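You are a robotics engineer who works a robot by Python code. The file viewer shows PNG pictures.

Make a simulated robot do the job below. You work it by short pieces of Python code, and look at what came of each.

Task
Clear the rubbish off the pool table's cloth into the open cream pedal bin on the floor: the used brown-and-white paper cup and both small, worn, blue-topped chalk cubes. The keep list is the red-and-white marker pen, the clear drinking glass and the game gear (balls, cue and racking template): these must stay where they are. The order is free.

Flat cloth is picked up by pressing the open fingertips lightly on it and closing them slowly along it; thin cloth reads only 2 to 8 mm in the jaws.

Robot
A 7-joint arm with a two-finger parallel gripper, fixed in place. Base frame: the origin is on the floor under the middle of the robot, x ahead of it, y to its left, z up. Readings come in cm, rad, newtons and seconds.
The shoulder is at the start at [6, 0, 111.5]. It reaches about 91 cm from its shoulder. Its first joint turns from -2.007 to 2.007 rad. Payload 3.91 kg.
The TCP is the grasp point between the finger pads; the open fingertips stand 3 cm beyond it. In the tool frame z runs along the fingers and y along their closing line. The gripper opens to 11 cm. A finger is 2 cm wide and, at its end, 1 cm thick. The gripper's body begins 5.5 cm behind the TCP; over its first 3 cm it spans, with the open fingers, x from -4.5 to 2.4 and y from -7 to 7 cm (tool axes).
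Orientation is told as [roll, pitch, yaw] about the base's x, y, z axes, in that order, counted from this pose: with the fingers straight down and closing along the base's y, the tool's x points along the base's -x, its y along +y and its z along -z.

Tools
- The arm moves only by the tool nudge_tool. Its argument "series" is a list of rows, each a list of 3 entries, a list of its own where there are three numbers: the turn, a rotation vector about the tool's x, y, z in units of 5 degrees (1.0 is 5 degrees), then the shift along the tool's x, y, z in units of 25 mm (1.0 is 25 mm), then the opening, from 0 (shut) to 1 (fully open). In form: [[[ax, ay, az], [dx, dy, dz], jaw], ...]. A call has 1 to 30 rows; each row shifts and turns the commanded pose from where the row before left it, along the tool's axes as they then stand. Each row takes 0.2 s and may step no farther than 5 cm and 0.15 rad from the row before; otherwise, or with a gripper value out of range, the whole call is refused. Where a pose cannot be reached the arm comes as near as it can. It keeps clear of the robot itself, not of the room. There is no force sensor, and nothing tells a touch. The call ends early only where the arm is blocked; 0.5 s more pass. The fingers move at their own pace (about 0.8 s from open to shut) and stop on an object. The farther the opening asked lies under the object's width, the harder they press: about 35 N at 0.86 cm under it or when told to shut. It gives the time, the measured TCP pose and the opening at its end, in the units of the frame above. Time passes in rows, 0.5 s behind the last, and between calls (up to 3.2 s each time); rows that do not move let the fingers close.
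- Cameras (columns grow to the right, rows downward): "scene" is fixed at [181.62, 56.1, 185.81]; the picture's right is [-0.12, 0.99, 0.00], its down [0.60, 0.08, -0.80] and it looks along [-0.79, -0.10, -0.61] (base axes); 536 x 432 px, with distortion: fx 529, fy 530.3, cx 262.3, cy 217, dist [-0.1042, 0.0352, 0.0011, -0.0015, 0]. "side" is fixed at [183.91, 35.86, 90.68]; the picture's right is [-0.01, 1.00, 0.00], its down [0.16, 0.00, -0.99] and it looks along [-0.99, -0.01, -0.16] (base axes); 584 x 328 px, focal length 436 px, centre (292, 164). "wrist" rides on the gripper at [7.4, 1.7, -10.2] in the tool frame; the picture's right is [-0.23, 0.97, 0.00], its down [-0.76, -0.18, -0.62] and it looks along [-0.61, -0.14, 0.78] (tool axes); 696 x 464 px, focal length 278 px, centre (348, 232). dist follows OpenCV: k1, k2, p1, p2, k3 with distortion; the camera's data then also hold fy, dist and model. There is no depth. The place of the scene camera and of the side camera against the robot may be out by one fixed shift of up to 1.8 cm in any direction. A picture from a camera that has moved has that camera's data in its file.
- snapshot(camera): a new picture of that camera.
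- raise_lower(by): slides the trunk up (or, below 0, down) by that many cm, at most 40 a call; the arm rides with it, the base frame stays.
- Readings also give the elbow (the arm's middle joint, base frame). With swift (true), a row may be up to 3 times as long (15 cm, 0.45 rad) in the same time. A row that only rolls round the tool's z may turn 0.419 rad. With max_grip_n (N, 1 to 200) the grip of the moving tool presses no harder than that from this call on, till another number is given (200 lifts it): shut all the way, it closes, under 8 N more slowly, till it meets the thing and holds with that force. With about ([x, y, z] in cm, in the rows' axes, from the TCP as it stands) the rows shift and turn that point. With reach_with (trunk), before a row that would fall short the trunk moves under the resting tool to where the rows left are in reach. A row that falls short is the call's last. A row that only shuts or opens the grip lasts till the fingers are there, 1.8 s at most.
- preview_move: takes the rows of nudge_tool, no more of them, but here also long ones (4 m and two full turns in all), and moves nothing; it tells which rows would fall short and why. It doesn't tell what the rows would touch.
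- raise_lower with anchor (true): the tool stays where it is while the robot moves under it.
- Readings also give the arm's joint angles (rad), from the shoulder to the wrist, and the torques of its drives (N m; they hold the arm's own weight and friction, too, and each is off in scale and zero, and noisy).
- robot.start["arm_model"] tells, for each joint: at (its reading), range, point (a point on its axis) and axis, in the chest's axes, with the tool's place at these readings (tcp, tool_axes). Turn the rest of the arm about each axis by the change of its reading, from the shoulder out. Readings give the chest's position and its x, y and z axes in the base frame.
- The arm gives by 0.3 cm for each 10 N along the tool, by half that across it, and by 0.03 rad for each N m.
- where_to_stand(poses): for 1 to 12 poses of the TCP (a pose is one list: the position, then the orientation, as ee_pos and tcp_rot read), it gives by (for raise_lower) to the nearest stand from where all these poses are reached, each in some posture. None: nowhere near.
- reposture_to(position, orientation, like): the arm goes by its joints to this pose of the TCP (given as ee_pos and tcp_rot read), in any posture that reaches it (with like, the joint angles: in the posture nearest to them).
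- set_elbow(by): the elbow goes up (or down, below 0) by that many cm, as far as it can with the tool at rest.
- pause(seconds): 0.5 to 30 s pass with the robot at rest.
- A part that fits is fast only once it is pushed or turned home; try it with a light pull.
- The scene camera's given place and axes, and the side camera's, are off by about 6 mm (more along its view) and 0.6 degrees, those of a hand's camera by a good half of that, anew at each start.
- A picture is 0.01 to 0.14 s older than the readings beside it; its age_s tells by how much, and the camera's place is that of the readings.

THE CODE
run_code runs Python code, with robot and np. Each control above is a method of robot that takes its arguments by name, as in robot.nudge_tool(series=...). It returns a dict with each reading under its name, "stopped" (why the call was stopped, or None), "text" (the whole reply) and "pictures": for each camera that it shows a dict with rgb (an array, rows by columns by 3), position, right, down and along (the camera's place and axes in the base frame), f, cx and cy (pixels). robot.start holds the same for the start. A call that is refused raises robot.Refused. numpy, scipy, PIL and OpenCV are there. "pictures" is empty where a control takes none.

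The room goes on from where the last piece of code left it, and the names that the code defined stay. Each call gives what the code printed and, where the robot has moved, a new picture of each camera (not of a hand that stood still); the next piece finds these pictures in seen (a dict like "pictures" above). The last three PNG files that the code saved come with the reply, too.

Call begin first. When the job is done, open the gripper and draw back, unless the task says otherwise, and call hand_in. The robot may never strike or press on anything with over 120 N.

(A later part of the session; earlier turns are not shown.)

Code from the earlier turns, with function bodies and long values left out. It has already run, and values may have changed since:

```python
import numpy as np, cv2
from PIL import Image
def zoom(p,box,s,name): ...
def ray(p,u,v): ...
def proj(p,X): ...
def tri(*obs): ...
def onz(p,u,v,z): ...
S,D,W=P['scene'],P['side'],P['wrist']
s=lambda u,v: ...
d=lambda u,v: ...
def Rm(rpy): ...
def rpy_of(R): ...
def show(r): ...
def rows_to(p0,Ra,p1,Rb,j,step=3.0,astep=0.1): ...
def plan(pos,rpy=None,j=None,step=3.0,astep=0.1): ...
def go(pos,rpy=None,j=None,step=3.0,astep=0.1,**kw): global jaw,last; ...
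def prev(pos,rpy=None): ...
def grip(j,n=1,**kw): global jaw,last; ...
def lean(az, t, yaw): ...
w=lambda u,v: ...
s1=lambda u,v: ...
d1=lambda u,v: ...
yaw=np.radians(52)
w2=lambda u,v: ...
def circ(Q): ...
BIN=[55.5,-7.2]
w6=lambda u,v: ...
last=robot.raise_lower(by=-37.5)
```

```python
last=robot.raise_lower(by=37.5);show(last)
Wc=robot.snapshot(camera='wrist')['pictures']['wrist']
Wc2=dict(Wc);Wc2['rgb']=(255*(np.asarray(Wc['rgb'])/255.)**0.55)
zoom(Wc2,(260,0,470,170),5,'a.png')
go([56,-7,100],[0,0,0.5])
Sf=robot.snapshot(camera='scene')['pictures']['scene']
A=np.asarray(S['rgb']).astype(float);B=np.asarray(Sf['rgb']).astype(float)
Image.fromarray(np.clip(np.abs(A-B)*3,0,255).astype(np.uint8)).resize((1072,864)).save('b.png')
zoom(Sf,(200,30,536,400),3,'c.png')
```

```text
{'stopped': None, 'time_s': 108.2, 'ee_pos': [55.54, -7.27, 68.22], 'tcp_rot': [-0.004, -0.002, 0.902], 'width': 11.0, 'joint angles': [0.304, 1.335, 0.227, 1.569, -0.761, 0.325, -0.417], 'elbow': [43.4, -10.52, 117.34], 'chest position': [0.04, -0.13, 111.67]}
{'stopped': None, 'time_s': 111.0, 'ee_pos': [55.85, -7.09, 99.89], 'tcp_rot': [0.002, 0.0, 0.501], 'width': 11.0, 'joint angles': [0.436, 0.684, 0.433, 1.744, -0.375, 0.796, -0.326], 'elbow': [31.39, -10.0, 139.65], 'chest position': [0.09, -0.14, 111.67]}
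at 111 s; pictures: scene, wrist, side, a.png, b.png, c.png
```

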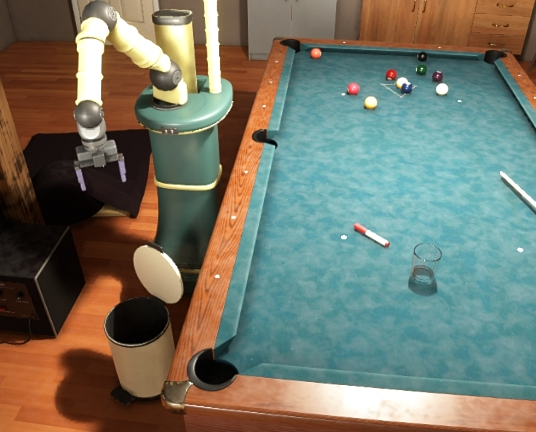

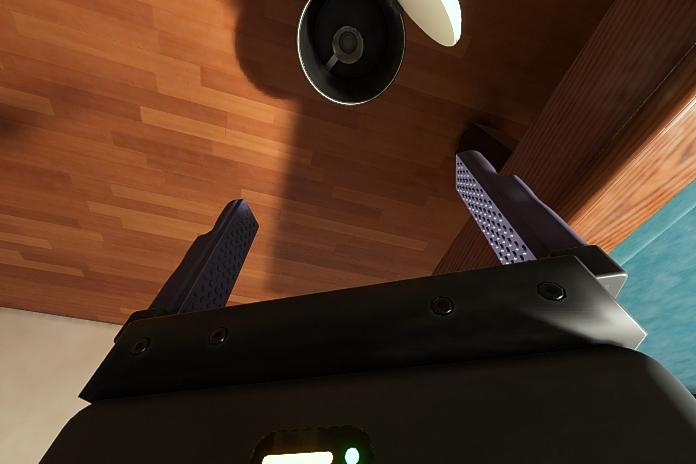

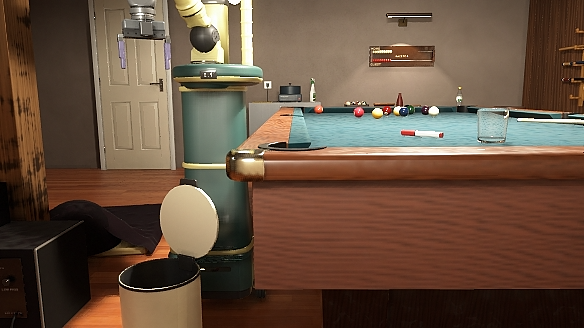

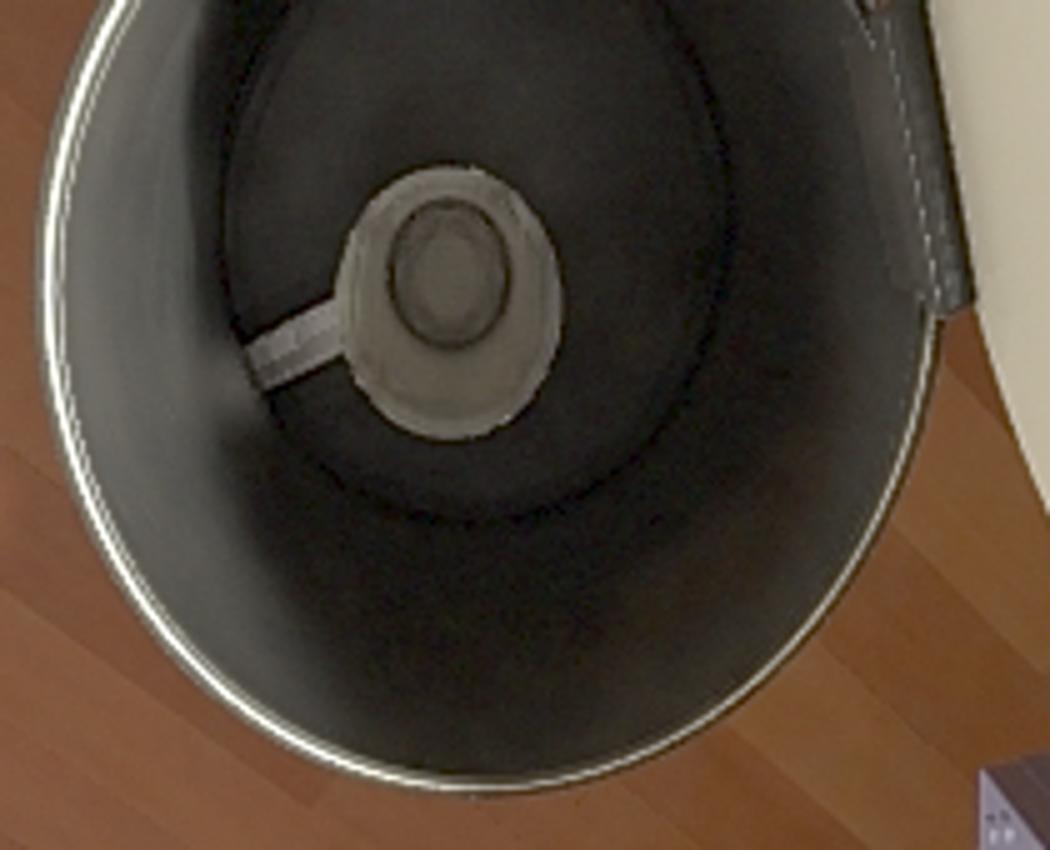

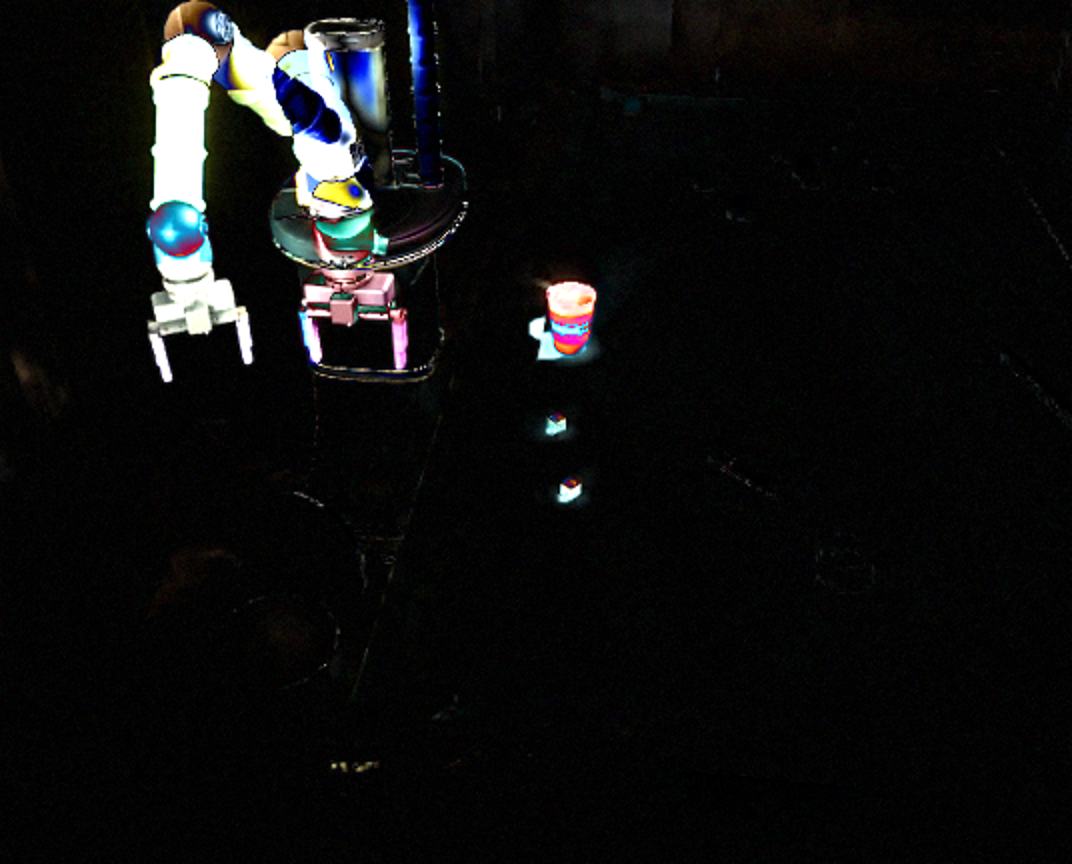

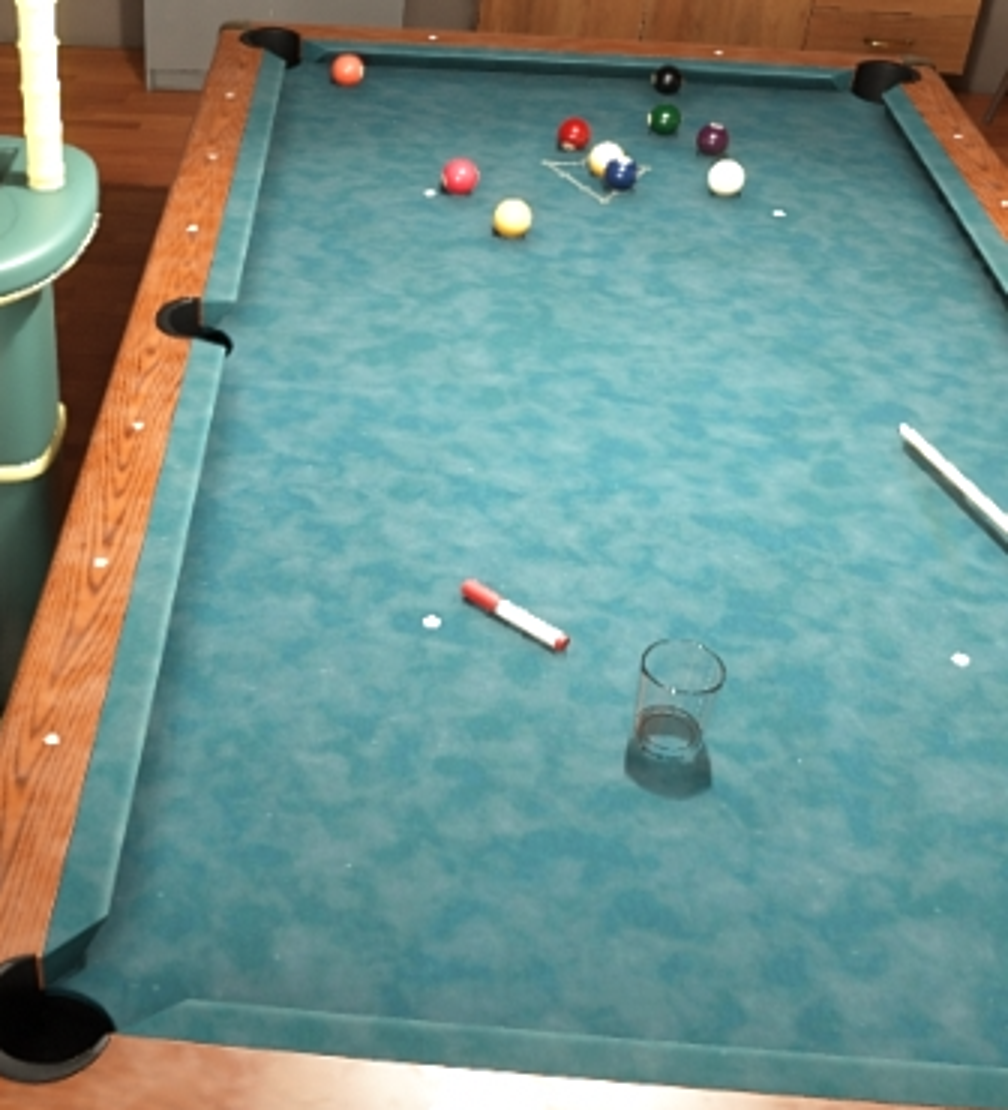

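Request:
hand_in()

```text
Handed in.
```

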